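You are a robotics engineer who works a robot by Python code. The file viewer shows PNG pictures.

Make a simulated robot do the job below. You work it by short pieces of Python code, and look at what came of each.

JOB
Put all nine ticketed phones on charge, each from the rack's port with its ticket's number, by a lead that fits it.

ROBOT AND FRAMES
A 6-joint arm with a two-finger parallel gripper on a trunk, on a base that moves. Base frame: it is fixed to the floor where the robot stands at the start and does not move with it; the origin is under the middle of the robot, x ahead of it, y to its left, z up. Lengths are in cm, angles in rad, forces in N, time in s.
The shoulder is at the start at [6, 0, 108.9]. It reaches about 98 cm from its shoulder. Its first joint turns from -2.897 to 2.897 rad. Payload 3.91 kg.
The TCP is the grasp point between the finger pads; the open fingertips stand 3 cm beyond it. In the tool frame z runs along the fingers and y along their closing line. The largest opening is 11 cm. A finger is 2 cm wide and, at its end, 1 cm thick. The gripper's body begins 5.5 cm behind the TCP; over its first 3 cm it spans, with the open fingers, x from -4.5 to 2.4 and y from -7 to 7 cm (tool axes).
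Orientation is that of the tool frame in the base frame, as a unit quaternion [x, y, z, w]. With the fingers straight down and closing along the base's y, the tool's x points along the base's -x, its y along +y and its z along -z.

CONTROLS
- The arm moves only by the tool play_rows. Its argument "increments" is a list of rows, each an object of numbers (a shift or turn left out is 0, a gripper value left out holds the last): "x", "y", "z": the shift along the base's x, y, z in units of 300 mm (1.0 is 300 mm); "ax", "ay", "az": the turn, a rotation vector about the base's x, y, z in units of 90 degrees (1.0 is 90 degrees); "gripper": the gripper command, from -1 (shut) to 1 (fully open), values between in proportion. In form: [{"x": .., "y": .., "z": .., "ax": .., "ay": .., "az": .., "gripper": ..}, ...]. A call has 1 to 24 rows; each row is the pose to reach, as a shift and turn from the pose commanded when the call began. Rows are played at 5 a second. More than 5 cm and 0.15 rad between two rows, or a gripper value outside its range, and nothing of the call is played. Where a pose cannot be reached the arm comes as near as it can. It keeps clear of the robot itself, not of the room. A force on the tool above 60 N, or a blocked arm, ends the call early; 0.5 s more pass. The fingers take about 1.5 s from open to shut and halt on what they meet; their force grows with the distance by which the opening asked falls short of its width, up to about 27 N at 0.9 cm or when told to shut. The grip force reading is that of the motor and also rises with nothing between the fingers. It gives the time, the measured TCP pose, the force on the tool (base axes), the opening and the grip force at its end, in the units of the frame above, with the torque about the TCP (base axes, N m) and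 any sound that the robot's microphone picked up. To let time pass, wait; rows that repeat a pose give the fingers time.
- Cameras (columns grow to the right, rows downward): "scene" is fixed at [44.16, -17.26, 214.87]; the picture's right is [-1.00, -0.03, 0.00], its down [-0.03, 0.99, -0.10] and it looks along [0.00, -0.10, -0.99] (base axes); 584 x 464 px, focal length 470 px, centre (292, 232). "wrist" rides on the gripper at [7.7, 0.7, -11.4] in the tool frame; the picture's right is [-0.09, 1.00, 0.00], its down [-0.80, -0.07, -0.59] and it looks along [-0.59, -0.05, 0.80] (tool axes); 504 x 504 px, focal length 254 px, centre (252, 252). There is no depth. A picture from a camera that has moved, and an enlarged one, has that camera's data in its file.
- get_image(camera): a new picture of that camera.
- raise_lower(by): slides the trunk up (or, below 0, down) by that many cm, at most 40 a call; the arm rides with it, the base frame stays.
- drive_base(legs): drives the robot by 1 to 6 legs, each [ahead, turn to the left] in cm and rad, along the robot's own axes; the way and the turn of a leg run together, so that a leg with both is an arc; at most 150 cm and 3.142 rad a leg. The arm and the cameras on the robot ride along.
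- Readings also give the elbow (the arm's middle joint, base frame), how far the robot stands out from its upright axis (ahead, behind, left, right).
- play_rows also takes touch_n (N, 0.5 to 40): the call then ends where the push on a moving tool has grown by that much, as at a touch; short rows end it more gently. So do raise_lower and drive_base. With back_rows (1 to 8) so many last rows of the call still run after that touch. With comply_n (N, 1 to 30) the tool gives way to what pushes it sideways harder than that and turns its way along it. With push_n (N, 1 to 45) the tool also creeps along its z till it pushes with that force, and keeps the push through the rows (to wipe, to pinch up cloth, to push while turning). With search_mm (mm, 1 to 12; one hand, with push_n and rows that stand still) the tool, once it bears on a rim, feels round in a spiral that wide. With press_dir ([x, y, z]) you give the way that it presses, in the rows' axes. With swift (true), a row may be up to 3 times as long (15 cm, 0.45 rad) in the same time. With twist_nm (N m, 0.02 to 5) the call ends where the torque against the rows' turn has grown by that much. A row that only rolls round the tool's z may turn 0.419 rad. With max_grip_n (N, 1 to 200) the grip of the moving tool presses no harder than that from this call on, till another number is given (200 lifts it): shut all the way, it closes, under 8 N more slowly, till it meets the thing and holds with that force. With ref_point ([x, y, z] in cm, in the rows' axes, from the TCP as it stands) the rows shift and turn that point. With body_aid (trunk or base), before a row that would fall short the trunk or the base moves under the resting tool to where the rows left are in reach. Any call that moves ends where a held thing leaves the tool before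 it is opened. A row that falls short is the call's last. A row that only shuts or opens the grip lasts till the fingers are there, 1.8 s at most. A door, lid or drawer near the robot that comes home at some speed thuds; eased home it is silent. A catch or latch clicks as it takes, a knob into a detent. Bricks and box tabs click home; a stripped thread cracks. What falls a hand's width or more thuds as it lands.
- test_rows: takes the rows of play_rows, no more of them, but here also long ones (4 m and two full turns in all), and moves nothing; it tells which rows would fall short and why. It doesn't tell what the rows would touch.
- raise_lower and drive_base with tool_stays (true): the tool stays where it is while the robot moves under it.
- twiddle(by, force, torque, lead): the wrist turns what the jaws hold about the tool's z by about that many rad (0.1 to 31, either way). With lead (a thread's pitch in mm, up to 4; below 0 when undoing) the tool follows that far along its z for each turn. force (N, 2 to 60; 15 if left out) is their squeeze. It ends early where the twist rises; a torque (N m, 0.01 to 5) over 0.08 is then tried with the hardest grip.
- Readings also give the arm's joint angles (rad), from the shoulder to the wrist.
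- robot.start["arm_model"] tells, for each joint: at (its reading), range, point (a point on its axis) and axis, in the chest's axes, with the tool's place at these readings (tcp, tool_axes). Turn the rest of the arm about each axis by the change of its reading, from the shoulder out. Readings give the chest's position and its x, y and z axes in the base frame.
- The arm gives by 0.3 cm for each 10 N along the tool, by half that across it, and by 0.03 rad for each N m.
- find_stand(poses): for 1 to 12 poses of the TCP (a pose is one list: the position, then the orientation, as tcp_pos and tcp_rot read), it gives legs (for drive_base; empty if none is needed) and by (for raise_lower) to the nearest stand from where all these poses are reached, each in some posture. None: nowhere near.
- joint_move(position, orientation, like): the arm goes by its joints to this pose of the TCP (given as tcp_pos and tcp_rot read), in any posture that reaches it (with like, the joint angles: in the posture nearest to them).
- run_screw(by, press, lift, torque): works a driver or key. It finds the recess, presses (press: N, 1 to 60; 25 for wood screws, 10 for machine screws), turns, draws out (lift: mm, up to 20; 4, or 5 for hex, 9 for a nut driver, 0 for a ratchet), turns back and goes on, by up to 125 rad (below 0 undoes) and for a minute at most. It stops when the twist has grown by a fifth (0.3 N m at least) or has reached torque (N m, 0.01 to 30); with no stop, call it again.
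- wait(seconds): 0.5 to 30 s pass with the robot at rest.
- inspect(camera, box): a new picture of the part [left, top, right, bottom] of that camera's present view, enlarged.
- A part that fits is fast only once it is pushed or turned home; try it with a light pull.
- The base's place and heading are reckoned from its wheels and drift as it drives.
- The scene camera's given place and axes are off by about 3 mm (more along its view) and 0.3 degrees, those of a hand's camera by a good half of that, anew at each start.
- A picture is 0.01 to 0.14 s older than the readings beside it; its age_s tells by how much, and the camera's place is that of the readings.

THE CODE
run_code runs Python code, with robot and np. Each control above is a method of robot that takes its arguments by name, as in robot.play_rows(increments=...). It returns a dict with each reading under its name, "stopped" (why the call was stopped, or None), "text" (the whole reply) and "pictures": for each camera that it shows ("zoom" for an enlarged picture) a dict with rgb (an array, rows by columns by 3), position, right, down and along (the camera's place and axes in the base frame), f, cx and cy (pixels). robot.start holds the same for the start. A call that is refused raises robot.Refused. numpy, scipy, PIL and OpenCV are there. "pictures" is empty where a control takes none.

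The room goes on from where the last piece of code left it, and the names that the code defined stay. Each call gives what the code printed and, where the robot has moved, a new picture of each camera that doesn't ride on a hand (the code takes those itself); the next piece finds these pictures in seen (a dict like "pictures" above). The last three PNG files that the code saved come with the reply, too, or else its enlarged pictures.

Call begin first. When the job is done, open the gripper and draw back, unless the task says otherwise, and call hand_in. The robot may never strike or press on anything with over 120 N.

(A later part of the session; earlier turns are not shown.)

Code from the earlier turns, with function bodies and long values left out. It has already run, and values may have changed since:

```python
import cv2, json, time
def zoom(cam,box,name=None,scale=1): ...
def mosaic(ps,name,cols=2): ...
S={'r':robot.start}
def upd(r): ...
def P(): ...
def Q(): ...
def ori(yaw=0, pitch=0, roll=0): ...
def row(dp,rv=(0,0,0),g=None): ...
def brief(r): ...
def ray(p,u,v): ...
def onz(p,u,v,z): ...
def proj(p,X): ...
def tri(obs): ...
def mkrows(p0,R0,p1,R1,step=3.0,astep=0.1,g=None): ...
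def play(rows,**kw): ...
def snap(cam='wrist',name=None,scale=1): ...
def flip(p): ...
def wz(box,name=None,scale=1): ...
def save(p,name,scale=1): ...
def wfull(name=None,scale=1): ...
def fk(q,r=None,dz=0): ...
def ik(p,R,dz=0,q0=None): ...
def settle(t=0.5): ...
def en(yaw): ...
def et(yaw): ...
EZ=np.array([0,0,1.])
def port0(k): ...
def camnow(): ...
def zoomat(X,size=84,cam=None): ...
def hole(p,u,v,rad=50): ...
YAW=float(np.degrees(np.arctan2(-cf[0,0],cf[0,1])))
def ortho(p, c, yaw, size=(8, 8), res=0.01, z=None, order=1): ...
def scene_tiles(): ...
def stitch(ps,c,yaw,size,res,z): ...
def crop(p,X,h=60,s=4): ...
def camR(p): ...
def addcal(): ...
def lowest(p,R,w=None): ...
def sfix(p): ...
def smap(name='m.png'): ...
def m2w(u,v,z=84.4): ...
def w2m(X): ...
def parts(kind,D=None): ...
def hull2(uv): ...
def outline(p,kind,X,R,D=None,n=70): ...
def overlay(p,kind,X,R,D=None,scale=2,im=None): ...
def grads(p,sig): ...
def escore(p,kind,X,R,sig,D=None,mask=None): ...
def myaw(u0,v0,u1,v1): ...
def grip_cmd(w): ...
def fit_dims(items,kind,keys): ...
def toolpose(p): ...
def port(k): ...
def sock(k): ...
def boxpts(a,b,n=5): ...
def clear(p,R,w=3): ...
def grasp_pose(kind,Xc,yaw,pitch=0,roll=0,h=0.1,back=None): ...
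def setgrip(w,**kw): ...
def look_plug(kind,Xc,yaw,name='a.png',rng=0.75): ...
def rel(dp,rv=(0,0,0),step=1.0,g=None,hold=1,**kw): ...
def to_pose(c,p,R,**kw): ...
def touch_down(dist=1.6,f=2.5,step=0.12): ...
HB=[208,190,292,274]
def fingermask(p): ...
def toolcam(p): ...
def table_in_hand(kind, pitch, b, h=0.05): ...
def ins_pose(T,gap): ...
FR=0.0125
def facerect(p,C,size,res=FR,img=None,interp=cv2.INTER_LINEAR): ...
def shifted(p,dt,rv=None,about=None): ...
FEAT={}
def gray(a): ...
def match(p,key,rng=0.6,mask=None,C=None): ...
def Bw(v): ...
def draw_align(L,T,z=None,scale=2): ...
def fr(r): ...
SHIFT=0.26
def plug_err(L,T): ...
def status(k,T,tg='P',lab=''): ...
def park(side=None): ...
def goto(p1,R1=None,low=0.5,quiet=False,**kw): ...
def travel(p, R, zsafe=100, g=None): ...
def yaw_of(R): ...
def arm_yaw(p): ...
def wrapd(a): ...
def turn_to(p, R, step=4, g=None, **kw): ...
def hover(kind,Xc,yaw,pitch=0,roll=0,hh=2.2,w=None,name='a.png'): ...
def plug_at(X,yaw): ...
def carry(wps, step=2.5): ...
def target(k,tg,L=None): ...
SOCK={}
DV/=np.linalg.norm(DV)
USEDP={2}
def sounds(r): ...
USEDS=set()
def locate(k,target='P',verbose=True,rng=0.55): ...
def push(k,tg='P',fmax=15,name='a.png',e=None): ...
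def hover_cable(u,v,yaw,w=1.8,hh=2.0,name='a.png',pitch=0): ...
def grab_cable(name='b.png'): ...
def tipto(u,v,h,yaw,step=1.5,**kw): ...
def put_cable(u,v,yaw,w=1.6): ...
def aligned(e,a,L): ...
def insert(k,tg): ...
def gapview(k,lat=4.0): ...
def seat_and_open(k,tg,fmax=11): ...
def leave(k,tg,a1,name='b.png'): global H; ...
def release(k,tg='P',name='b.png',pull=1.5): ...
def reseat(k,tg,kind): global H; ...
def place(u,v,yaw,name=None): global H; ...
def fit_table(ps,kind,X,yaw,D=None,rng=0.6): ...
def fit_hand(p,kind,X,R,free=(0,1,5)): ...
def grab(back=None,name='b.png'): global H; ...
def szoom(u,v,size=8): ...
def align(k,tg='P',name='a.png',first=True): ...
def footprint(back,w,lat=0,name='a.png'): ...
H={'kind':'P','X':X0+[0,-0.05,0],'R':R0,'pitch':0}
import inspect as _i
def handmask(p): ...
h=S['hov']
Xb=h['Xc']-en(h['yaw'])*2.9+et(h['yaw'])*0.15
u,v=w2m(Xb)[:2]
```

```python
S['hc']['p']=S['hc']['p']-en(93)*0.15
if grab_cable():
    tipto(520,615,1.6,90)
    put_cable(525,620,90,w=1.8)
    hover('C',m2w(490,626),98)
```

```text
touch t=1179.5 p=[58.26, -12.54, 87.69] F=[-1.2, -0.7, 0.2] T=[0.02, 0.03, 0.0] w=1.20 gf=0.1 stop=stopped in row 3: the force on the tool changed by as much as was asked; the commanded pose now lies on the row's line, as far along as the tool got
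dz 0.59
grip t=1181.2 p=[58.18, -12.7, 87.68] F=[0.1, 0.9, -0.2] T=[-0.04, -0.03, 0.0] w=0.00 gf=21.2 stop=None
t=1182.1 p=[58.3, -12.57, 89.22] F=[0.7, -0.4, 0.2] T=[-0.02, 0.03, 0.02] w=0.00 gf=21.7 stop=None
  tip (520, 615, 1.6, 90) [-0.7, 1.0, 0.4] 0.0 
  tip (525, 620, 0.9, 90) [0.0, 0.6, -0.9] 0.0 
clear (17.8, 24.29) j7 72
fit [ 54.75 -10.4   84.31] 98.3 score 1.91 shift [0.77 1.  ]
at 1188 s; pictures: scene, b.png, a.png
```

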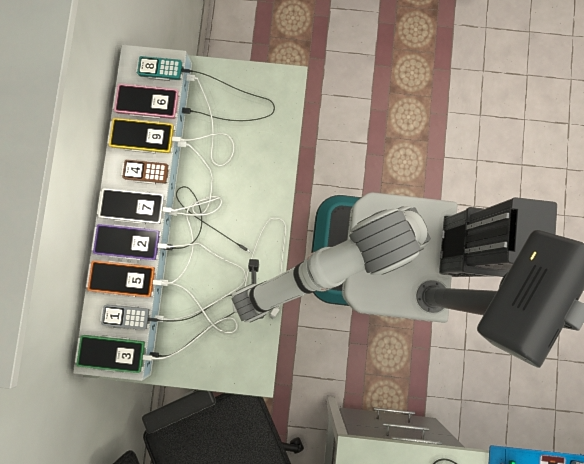

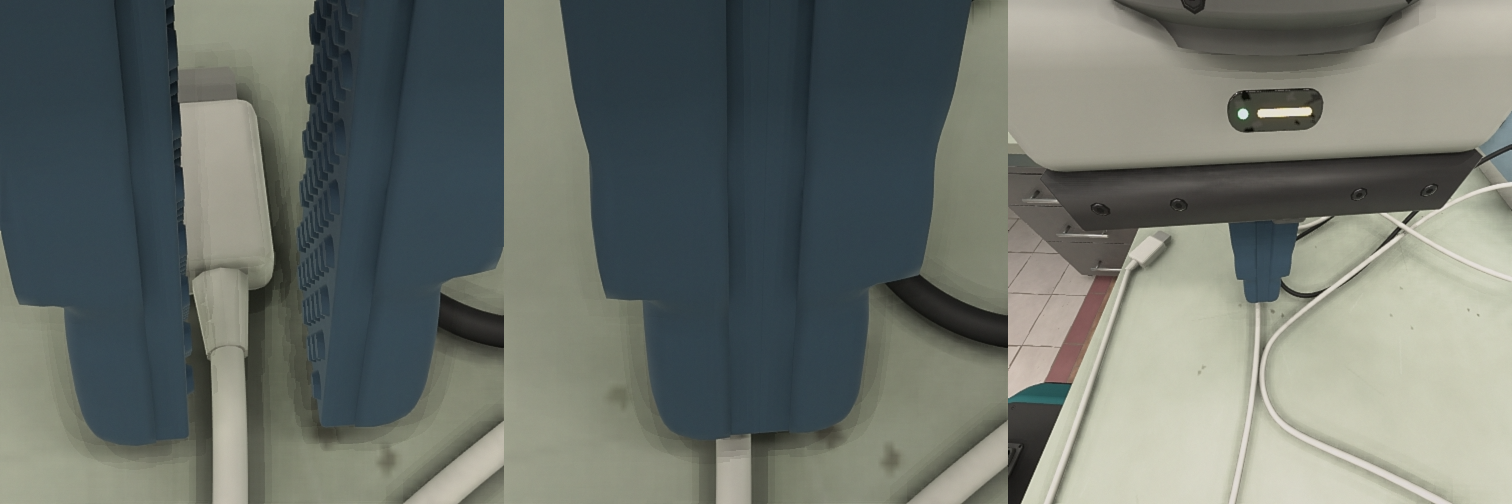

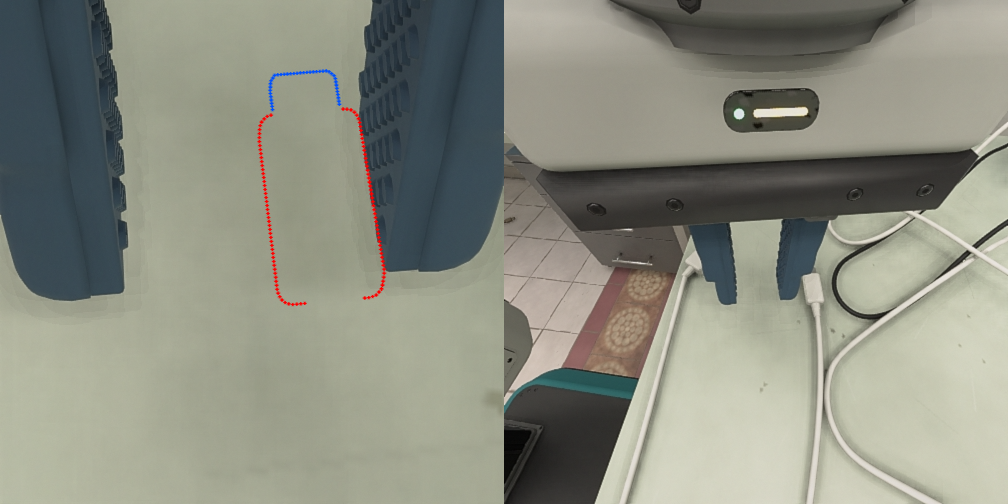

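```python
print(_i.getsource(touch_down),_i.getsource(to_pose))
hover('C',np.array([58.01,-10.22,84.31]),101.5,w=2.2)
footprint(1.45,1.7,lat=0.1)
```

```text
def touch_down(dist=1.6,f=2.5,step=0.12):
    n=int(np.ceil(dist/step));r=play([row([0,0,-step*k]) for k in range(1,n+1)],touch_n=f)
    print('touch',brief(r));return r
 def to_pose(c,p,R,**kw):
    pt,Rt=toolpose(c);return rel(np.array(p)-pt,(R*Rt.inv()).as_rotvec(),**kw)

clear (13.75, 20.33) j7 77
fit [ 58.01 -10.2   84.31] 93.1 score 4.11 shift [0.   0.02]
at 1192 s; pictures: scene, a.png
```

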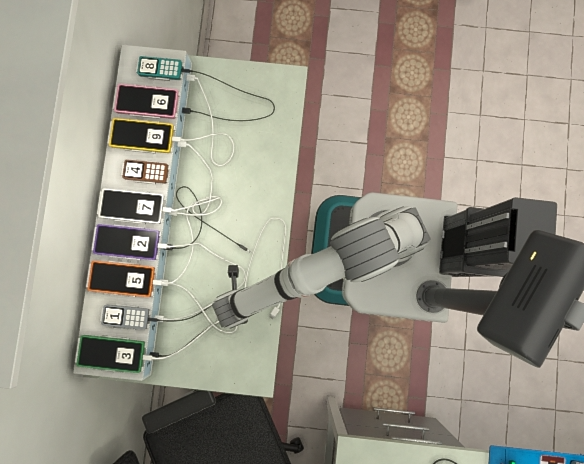

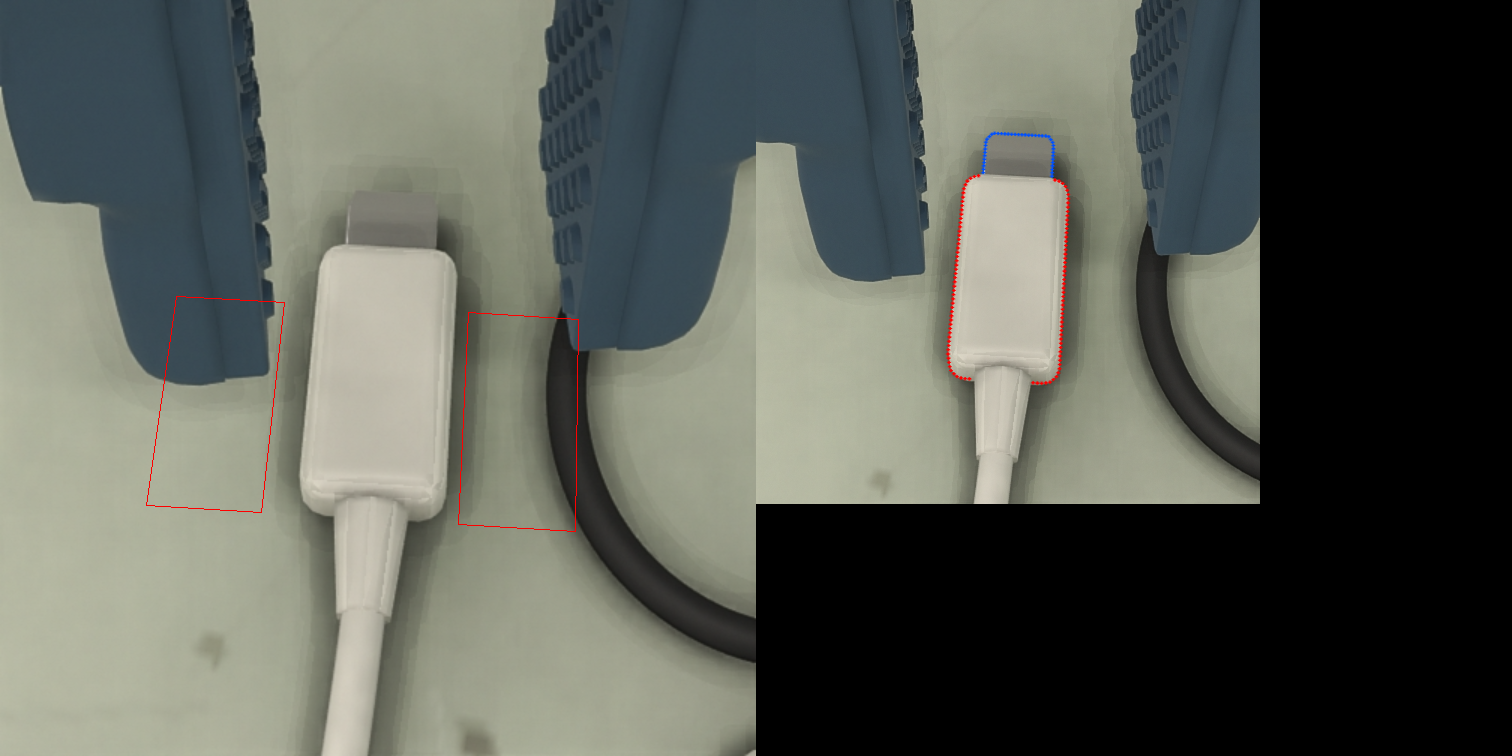

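```python
h=S['hov'];Xb=h['Xc']-en(h['yaw'])*2.7+et(h['yaw'])*0.1
u,v=w2m(Xb)[:2];print(u,v)
hover_cable(u,v,90,w=1.1)
```

```text
510.0171697689065 556.3842035203633
clear (14.24, 20.24)
at 1196 s; pictures: scene, a.png
```

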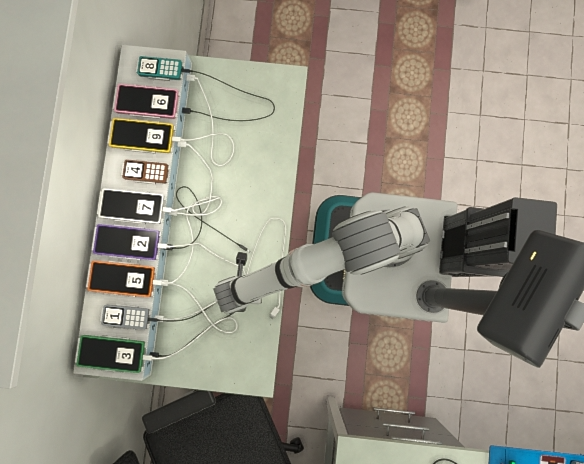

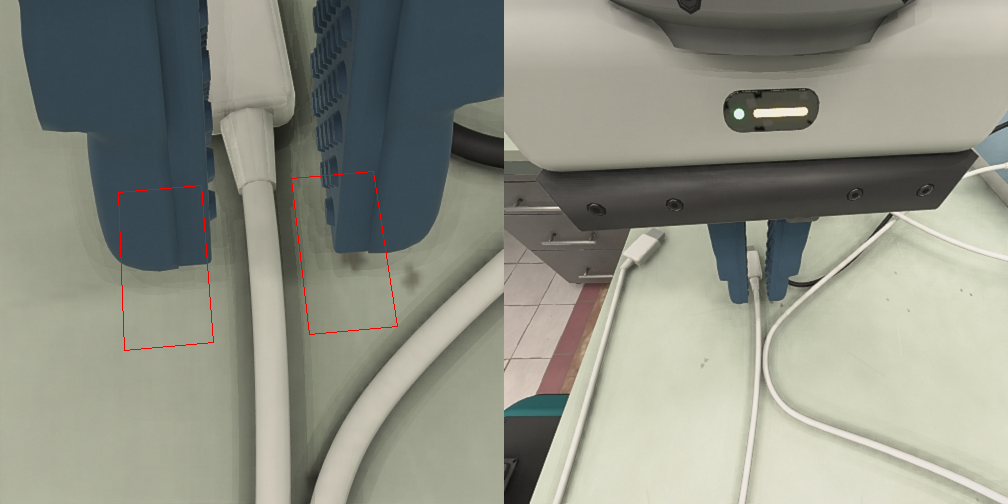

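```python
h=S['hc'];h['p']=h['p']+en(90)*0.15
r=to_pose(h['c'],h['p']+EZ*0.75,h['R'],touch_n=4);print(r['stopped'])
r=touch_down();dz=P()[2]-h['p'][2];print('dz',round(dz,2));rel([0,0,0.04]);h0=wz(HB)
if dz<0.2:
    setgrip(0);r=settle();print('grip',brief(r));h1=wz(HB)
    r=rel([0,0,1.2]);print(brief(r));mosaic([h0,h1,wfull()],'b.png',3)
    if r['grip_width']>0.1:
        tipto(520,615,1.4,90)
        put_cable(525,620,90,w=1.8)
        hover('C',m2w(483,622),93)
else: mosaic([h0],'b.png',1)
```

```text
None
touch t=1199.2 p=[58.02, -12.8, 86.91] F=[-1.3, 0.7, 0.4] T=[-0.01, 0.02, 0.02] w=1.09 gf=0.0 stop=stopped in row 10: the force on the tool changed by as much as was asked; the commanded pose now lies on the row's line, as far along as the tool got
dz -0.19
grip t=1200.7 p=[57.9, -12.82, 87.15] F=[-0.8, -1.0, -0.4] T=[0.07, 0.0, 0.02] w=0.21 gf=26.9 stop=None
t=1201.5 p=[57.9, -12.98, 88.32] F=[-0.6, 0.1, -0.8] T=[0.01, 0.0, 0.03] w=0.21 gf=27.2 stop=None
  tip (520, 615, 1.4, 90) [0.3, 0.9, 0.2] 0.21 
  tip (525, 620, 0.9, 90) [0.0, 0.0, -0.4] 0.21 
clear (17.88, 24.12) j7 67
fit [ 54.38 -10.6   84.31] 93.8 score 4.2 shift [0.13 0.39]
at 1210 s; pictures: scene, b.png, a.png
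```

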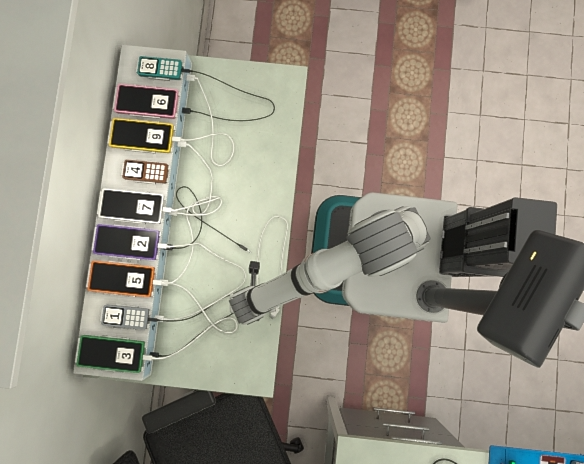

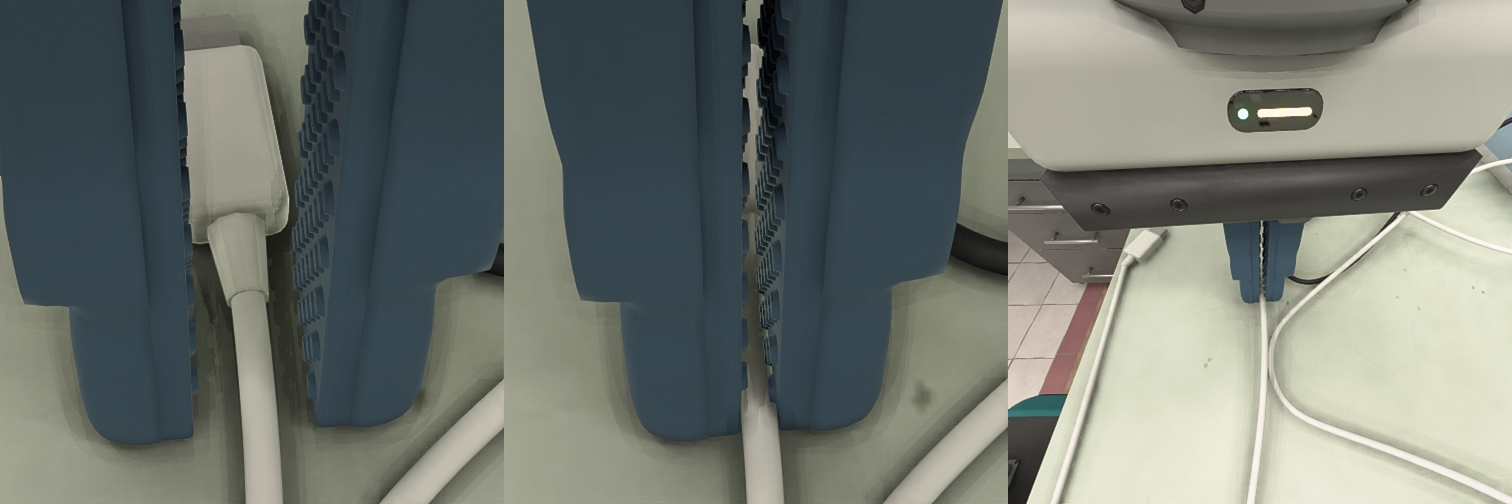

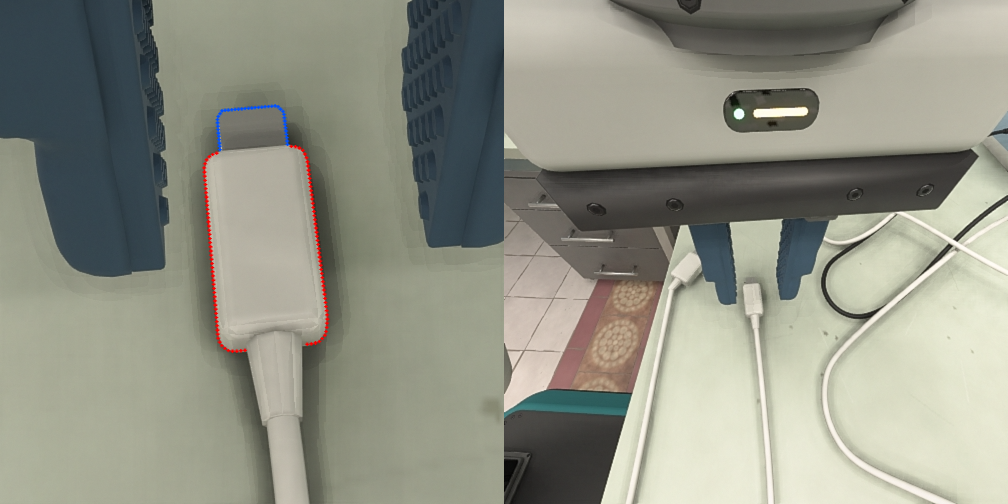

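```python
if grab(back=1.4):
    carry([(520,590,9,85),(750,520,13,55),(1000,480,13,15),(1130,450,12,-10)])
    smap('c.png')
```

```text
touch t=1213.2 p=[54.27, -11.12, 87.02] F=[-0.2, 0.3, -0.2] T=[0.0, -0.04, -0.01] w=2.52 gf=0.0 stop=stopped in row 9: the force on the tool changed by as much as was asked; the commanded pose now lies on the row's line, as far along as the tool got
grip t=1215.0 p=[54.3, -11.19, 87.16] F=[-0.5, 0.5, -0.4] T=[-0.02, 0.02, 0.0] w=1.12 gf=26.9 stop=None
in hand [-1.622 -0.051  2.74 ] [ 0.142 -0.006] 3.32
  at (520, 590, 9, 85) F [0.4, 0.3, -0.1] w 1.12 
  at (750, 520, 13, 55) F [-0.3, -0.4, 0.3] w 1.12 
  at (1000, 480, 13, 15) F [0.4, -0.3, -0.2] w 1.12 
  at (1130, 450, 12, -10) F [-0.6, 0.5, -0.8] w 1.12
at 1222 s; pictures: scene, b.png, c.png
```

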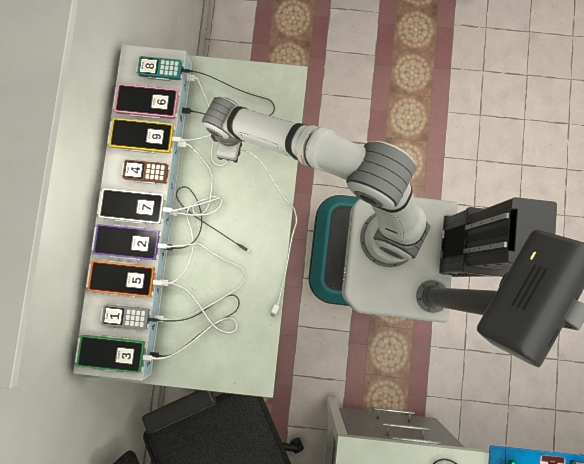

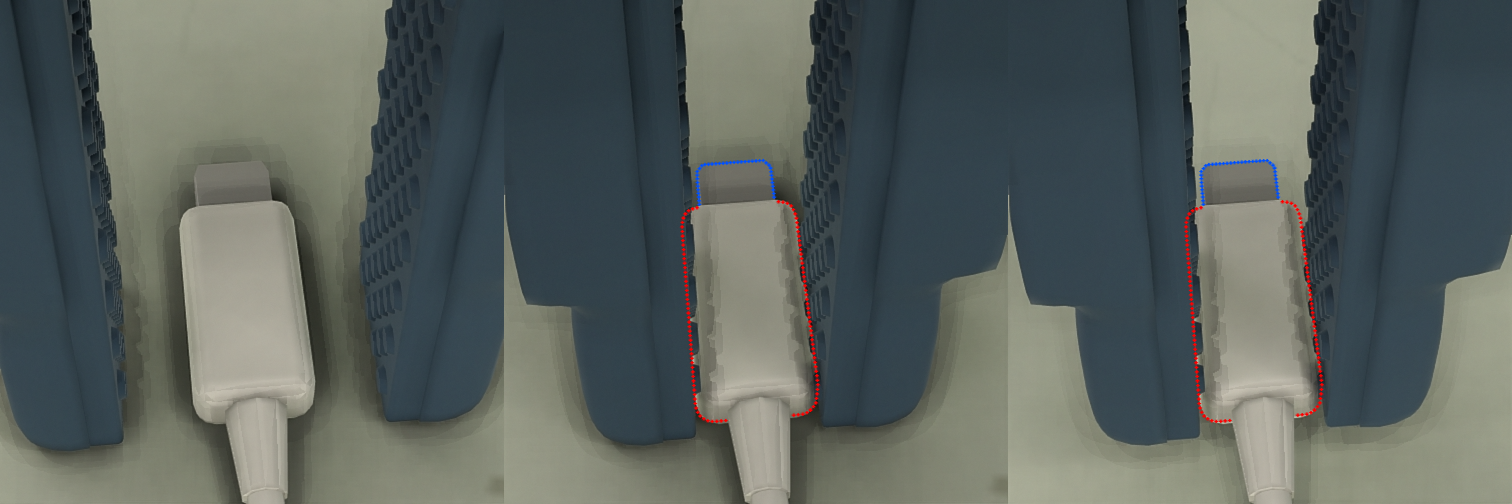

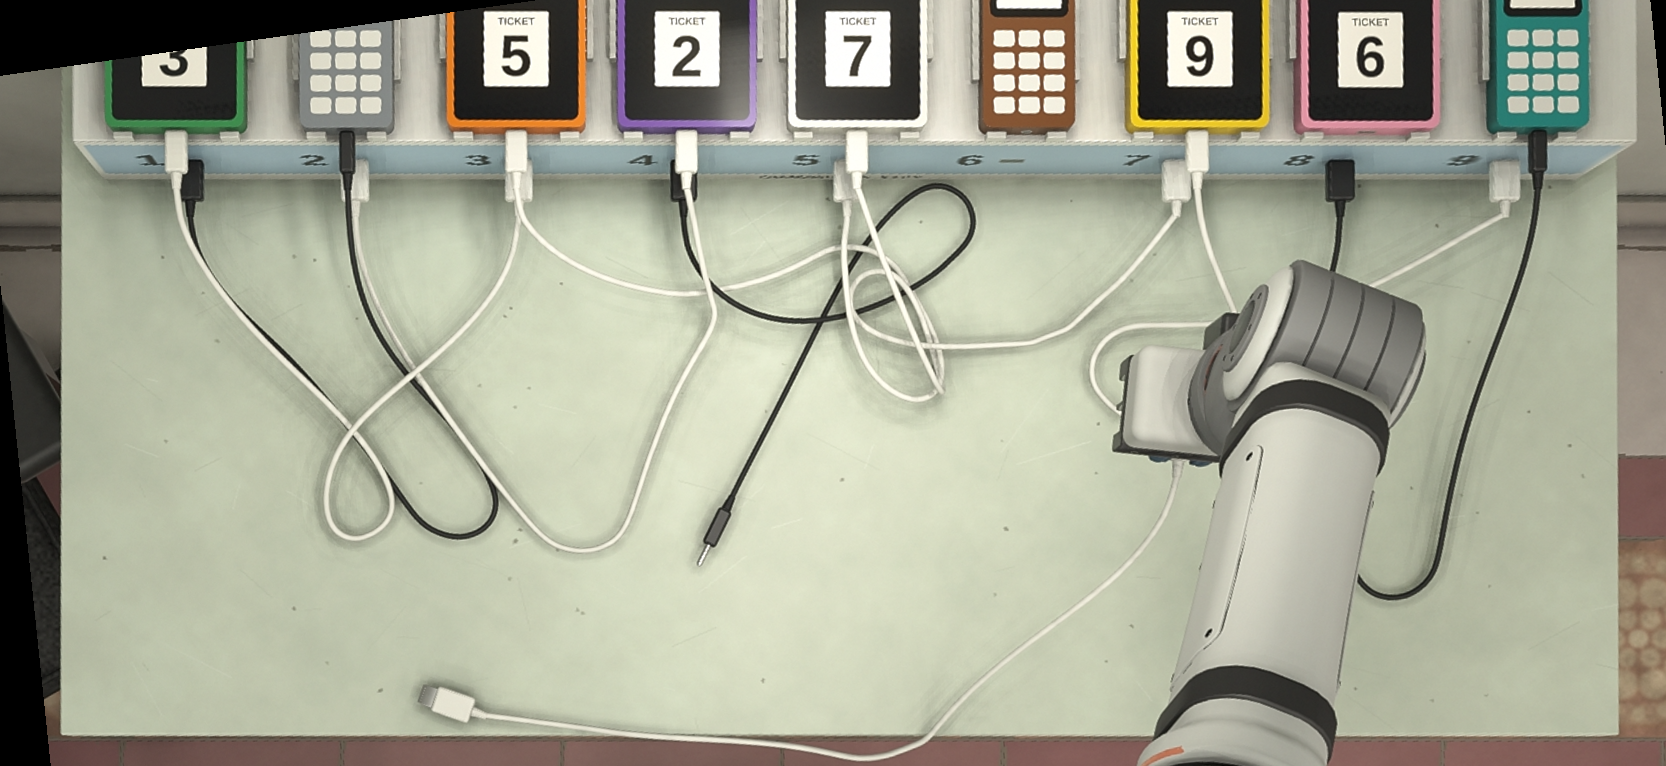

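```python
carry([(1000,440,20,-5),(850,470,28,-15),(740,500,33,-25)],step=1.5)
smap('c.png')
```

```text
at (1000, 440, 20, -5) F [0.3, -0.2, 0.0] w 1.12 
  at (850, 470, 28, -15) F [0.8, -0.4, -0.6] w 1.12 
  at (740, 500, 33, -25) F [-0.2, 0.0, -0.9] w 1.12
at 1229 s; pictures: scene, c.png
```

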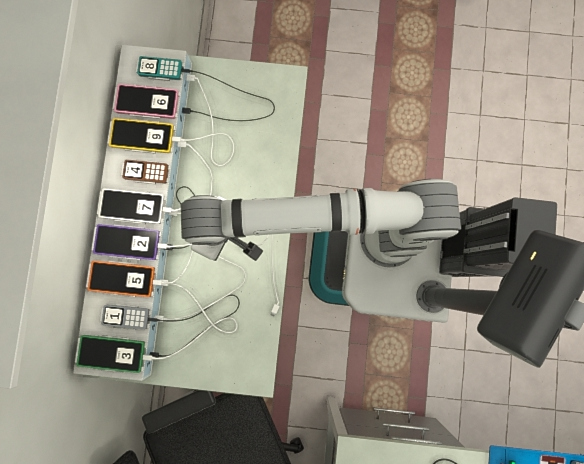

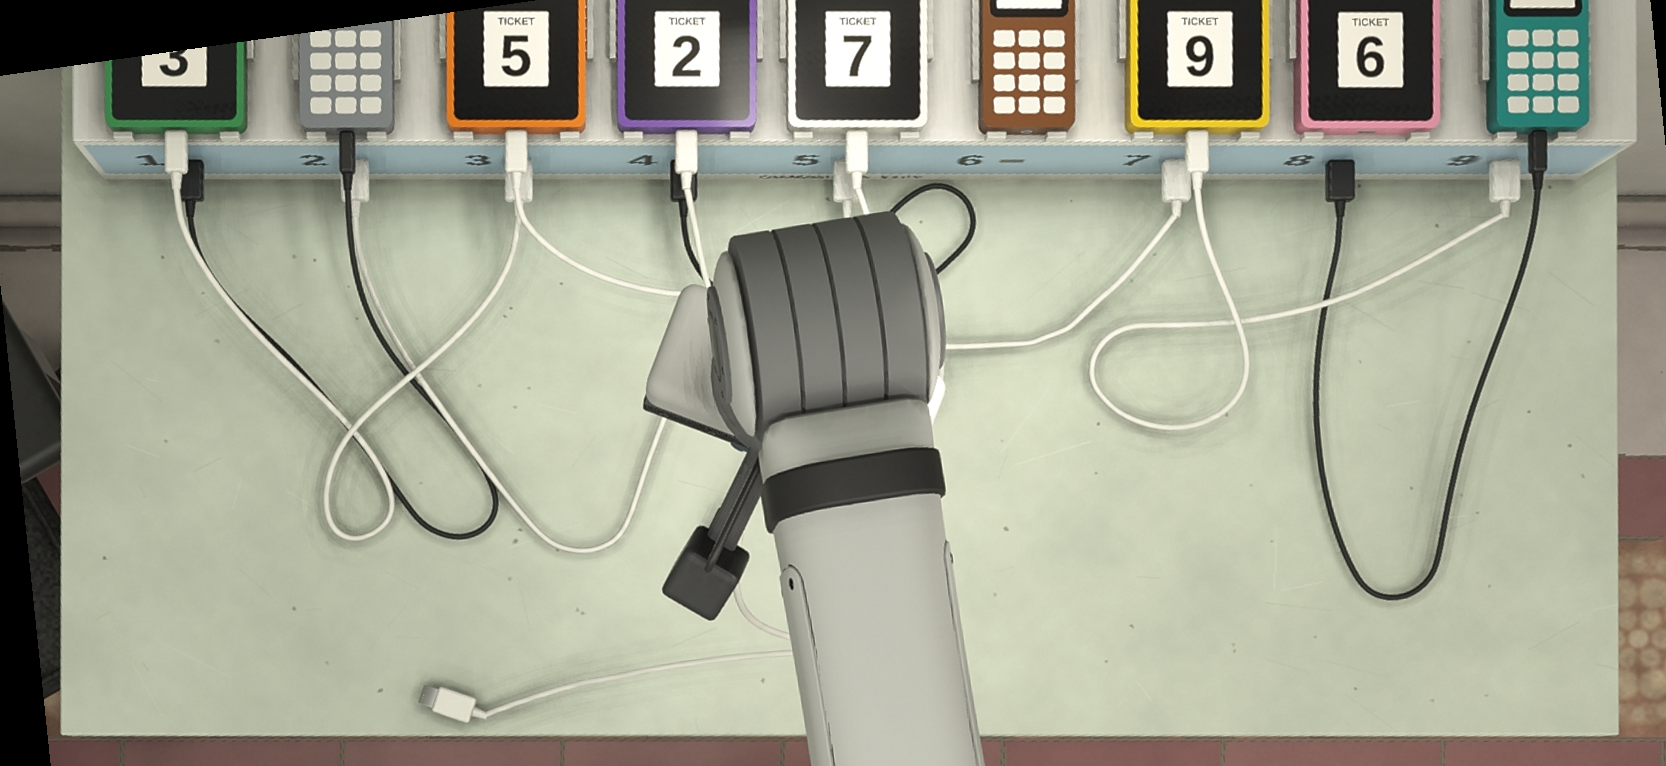

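```python
if carry([(950,460,26,-25),(1180,390,16,-20),(1327,270,11,YAW)],step=1.8):
    h=wz(HB);X1,R1,x,s=fit_hand(h,'C',H['X'],H['R'],free=(0,1));print(x,s)
    L,e,a=align(8,'S')
```

```text
at (950, 460, 26, -25) F [-0.6, -0.4, -0.3] w 1.12 
  at (1180, 390, 16, -20) F [-0.3, 0.9, 0.2] w 1.12 
  at (1327, 270, 11, -4.2435997738601605) F [-0.8, -0.6, 0.5] w 1.12 
[0.02270584 0.00070861] 3.5329448381064767
 feats [('P6', 0.91), ('S8', 0.84), ('D9', 0.99)] res [-0.6  1.4  9.3 -1.1 -1.6  0.5] corr [ 0.01 -0.27 -0.25] [0.86 0.1  0.25]
   [-1.361 -0.256  0.146] [ 0.52  0.24 -0.1 ] F [ 0.1 -0.2 -0.5] 3
   [-0.473  0.237  0.172] [-0.25  0.12 -0.44] F [-0.1 -0.3 -0. ] 3
   [-0.439  0.089 -0.017] [-0.2   0.13 -0.37] F [-0.3  0.3 -0. ] 1
too few features
at 1241 s; pictures: scene, a.png
```

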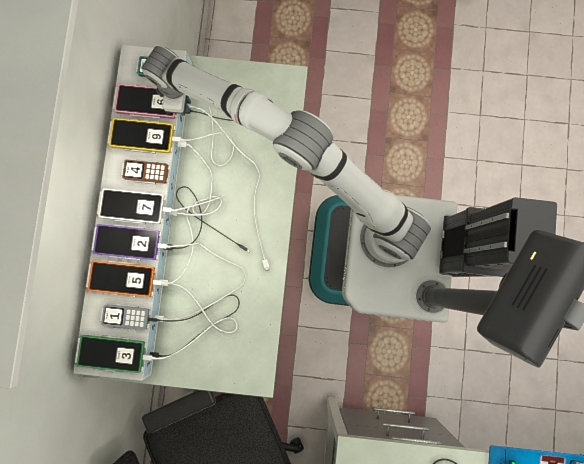

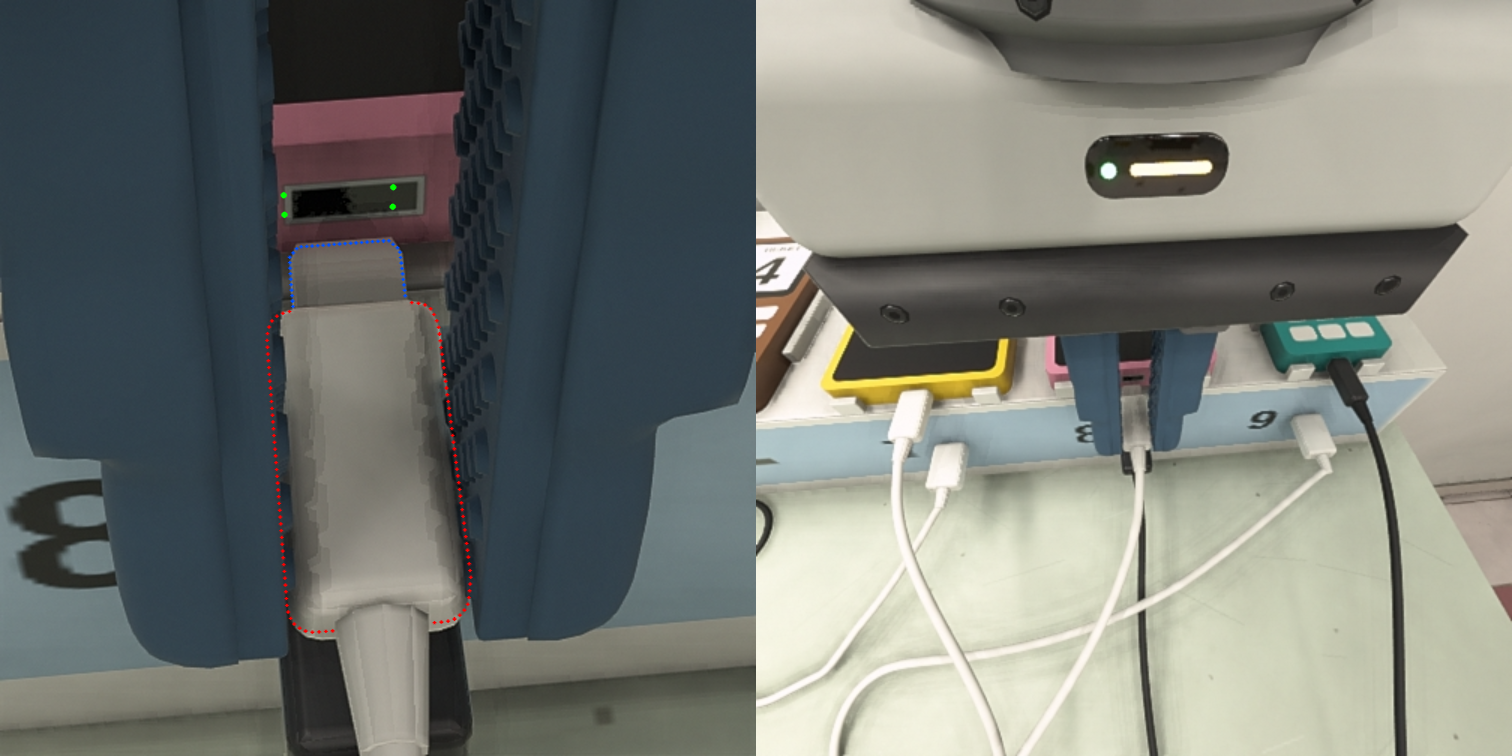

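```python
z=wz(HB);print(z['rgb'][135,215],z['rgb'][132,265],z['rgb'][128,250],z['rgb'][105,250])
_match0=match
def match(p,key,rng=0.6,mask=None,C=None):
    if key[0] in 'SP':
        p=dict(p);g=p['rgb'].astype(np.float32);lo=S.get('floor',0)
        if lo: p['rgb']=np.where((g.mean(2)<lo)[...,None],np.float32(lo),g).astype(np.uint8)
    return _match0(p,key,rng,mask,C)
x0=toolpose(camnow())[1].apply(DV*SHIFT);mk=handmask(z)
for lo in (0,25,35,42):
    S['floor']=lo;print(lo,match(shifted(z,x0),('S',8),0.55,mk),SOCK[8])
T=FEAT[('S',8)][1];print(T.shape)
mosaic([cv2.resize(T,None,fx=4,fy=4),cv2.resize(facerect(shifted(z,x0),SOCK[8],(T.shape[1]*FR,T.shape[0]*FR)),None,fx=4,fy=4)],'a.png')
```

```text
[3 3 2] [49 49 42] [47 48 41] [93 62 66]
0 (array([ 77.56111395, -63.05933944,  92.75377141]), 0.7813850045204163, 0.8897879719734192) [ 77.5632942  -63.02995626  92.6       ]
25 (array([ 77.56118512, -63.05838032,  92.75340875]), 0.869354248046875, 0.8897879719734192) [ 77.5632942  -63.02995626  92.6       ]
35 (array([ 77.56119096, -63.05830158,  92.75348861]), 0.882953941822052, 0.8897879719734192) [ 77.5632942  -63.02995626  92.6       ]
42 (array([ 77.56116806, -63.05861021,  92.75391438]), 0.87226402759552, 0.8897879719734192) [ 77.5632942  -63.02995626  92.6       ]
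(64, 112, 3)
at 1241 s; pictures: a.png
```

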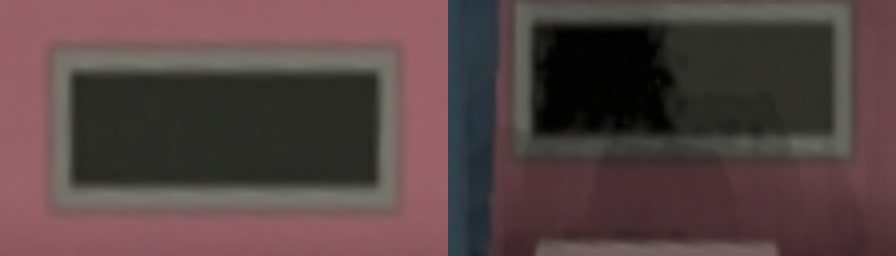

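```python
S['floor']=35
USEDP.add(6)   # only to keep the cut-off port 6 out of the matcher
try:
    L,e,a=align(8,'S',first=False);L=locate(8,'S');print(plug_err(L,SOCK[8]))
finally: USEDP.discard(6)
```

```text
feats [('S8', 0.88), ('D9', 0.99)] res [-0.2 -0.1  0.1  0.2] corr [-0.12  0.05  0.01] [ 0.02  0.07 -0.04]
   [-0.467  0.123  0.048] [-0.21  0.14 -0.39] F [-0.3 -0.1  0.4] 2
   [-0.364 -0.015 -0.095] [-0.17  0.06 -0.52] F [-0.4  0.3  0.1] 2
   [-0.367 -0.014 -0.087] [-0.17  0.05 -0.52] F [-0.1 -0.2 -0.3] 2
   [-0.372 -0.007  0.047] [-0.17  0.07 -0.42] F [-0.2  0.2 -0.1] 2
   [-0.372 -0.005  0.051] [-0.17  0.06 -0.42] F [0.1 0.1 0.2] 2
   [-0.356  0.002  0.011] [-0.16  0.19 -0.38] F [-0.1 -0.2 -0.2] 3
 feats [('S8', 0.9), ('D9', 0.99)] res [-0.2 -0.2  0.1  0.2] corr [-0.11  0.06  0.02] [ 0.03  0.07 -0.05]
(array([-0.31725239, -0.01460013, -0.04315418]), array([-0.22067702,  0.19455163, -0.46195903]))
at 1248 s; pictures: scene, a.png
```

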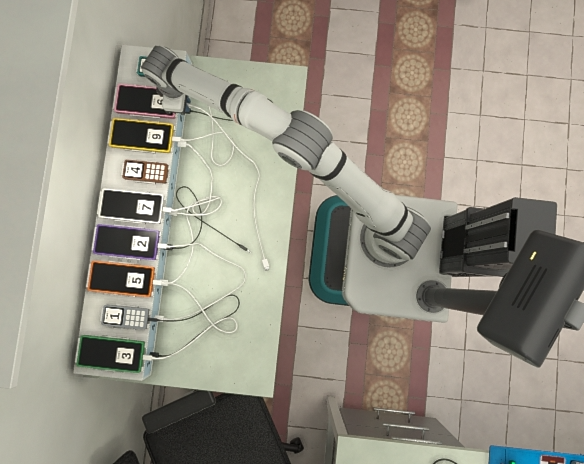

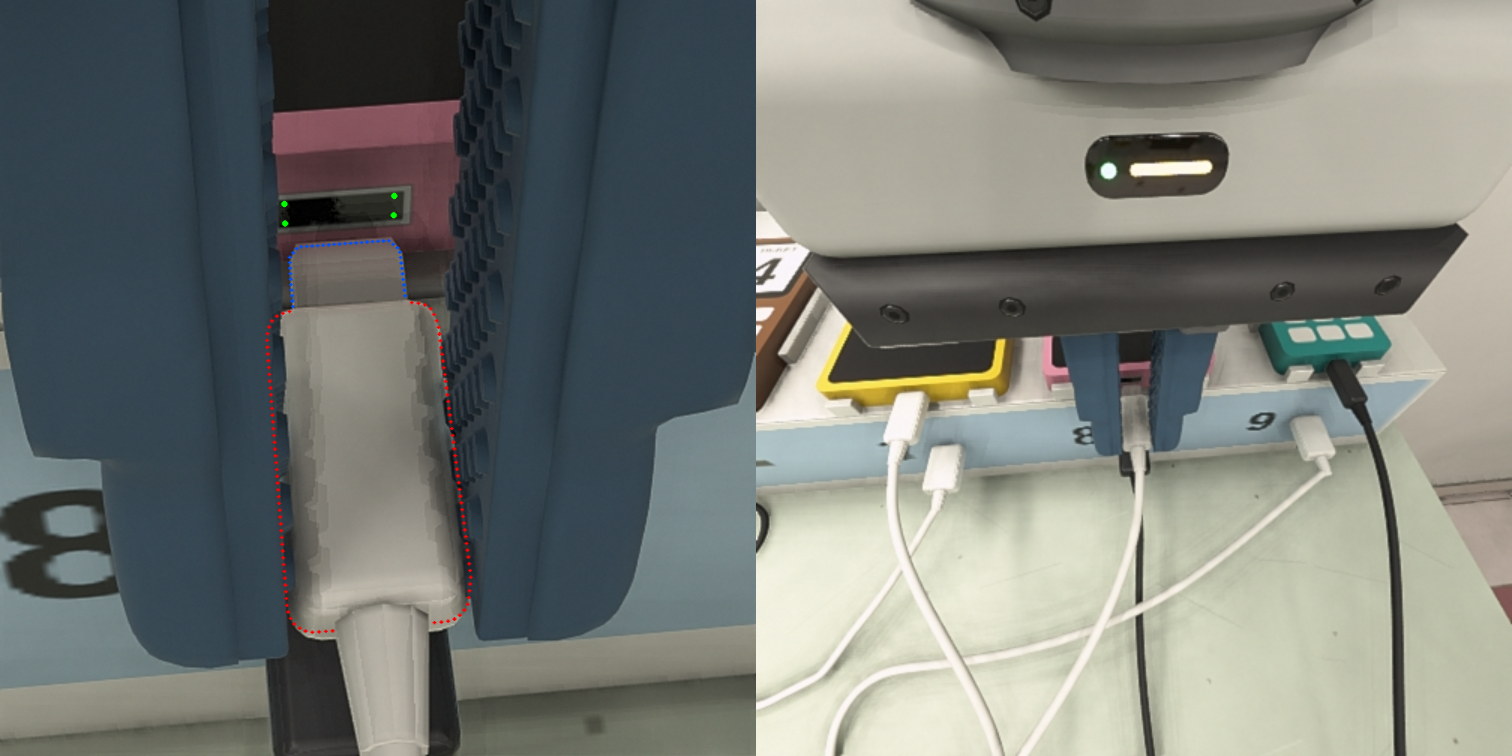

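```python
USEDS.add(8);USEDP.add(6)
try:
    ok=push(8,'S',fmax=13,name='p.png',e=e);print(ok)
    if ok and release(8,'S'):
        park();smap('c.png')
finally: USEDP.discard(6);S['floor']=0
```

```text
push [0.156 0.067 0.026] [-0.23  0.33 -0.36] F [-3.3 -0.4 -1.5] 2
 push [0.312 0.048 0.015] [-0.22  0.53 -0.42] F [-7.6 -0.3 -1.4] 2
 push [ 0.441  0.014 -0.014] [-0.11  0.82 -0.39] F [-10.4   1.1  -1.4] 2
   >> heard: snap
 push [ 0.732  0.036 -0.054] [-0.27  0.63 -0.48] F [-8.6 -0.6 -1.4] 2
 push [ 0.738  0.022 -0.054] [-0.12  0.95 -0.37] F [-13.4  -1.1  -0.1] 2
home 0.74
True
holds [ 0.665  0.084 -0.038] F [ 1.7  0.7 -1.5]
  seated [ 0.746  0.014 -0.06 ] [-12.6  -0.7  -1.5]
  open at [-3.5  0.1  0.1]
at 1276 s; pictures: scene, p.png, b.png, c.png
```

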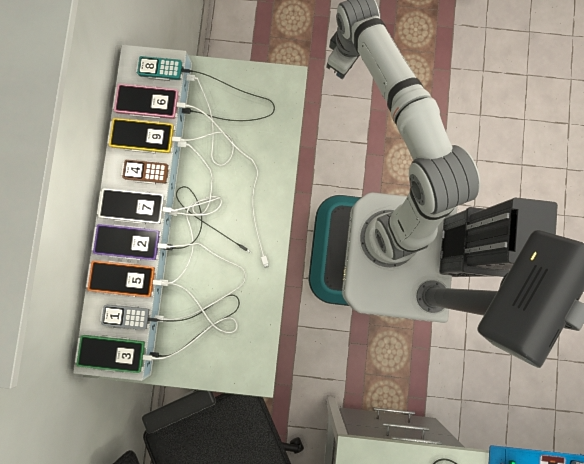

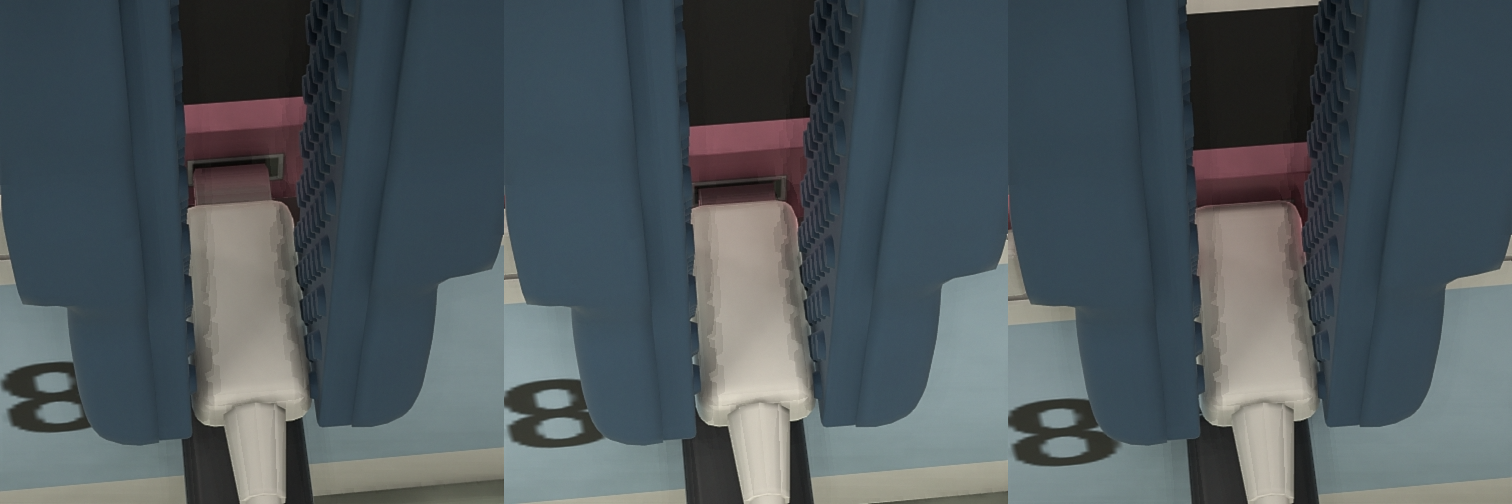

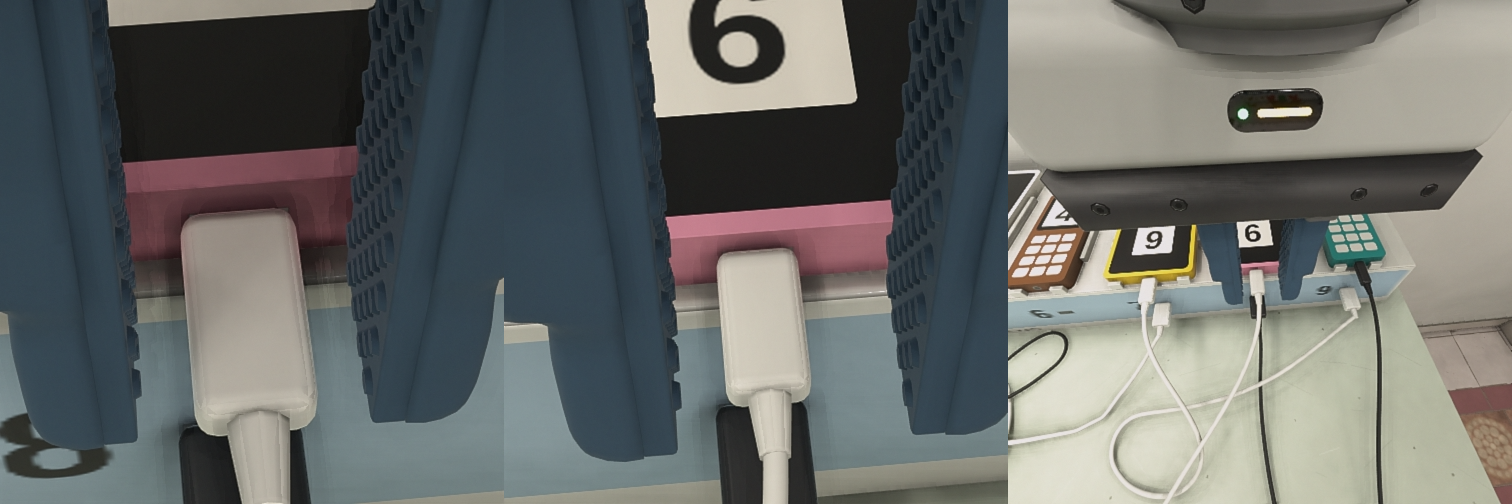

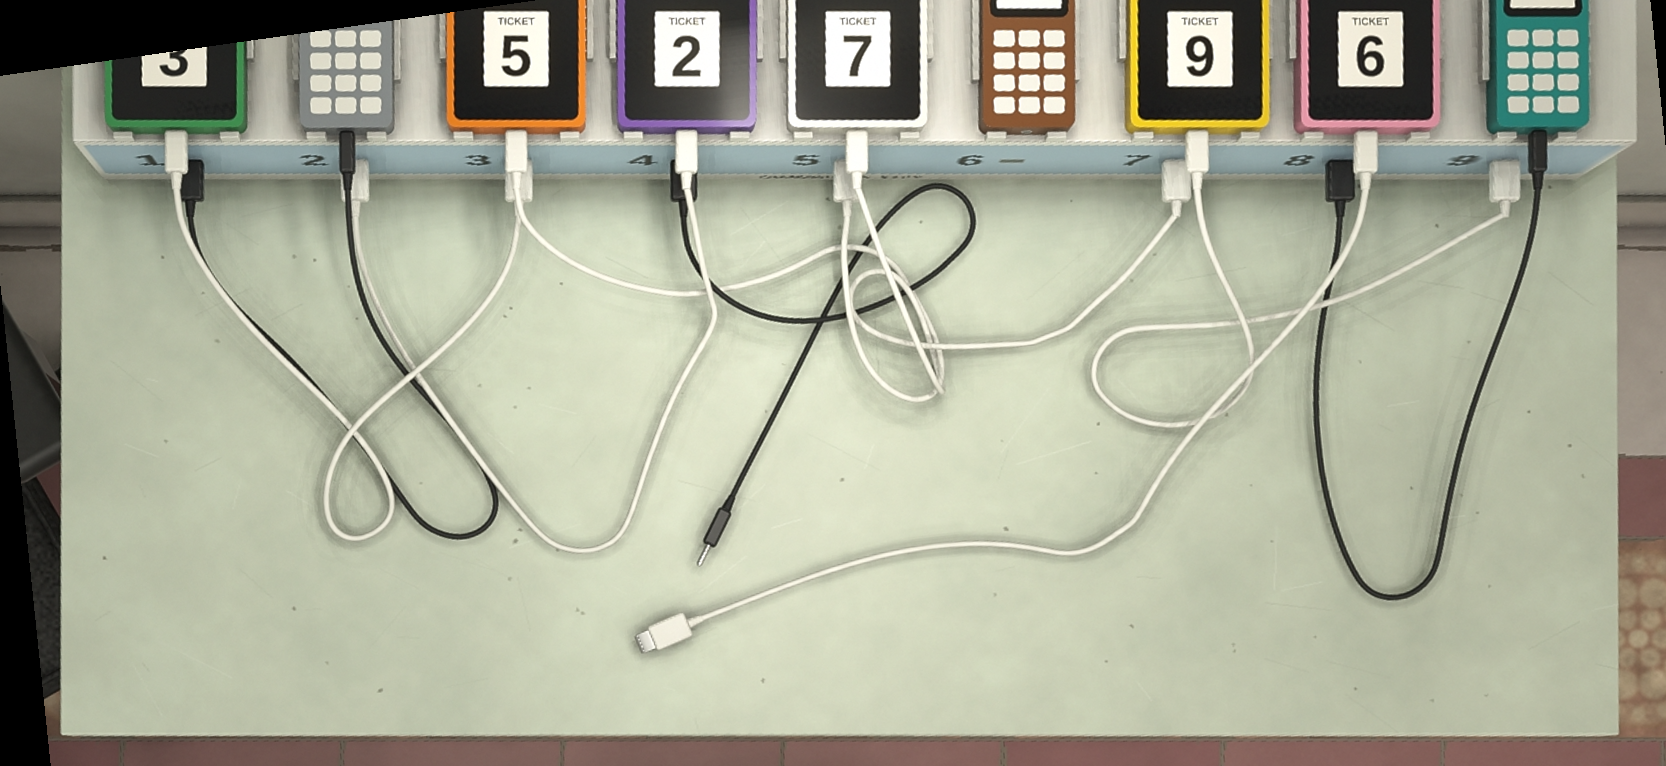

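```python
hover('A',m2w(670,631),myaw(690,624,639,642))
```

```text
clear (17.76, 24.53) j7 94
fit [ 52.97 -22.02  84.36] 108.5 score 3.98 shift [0.09 0.13]
at 1282 s; pictures: scene, a.png
```

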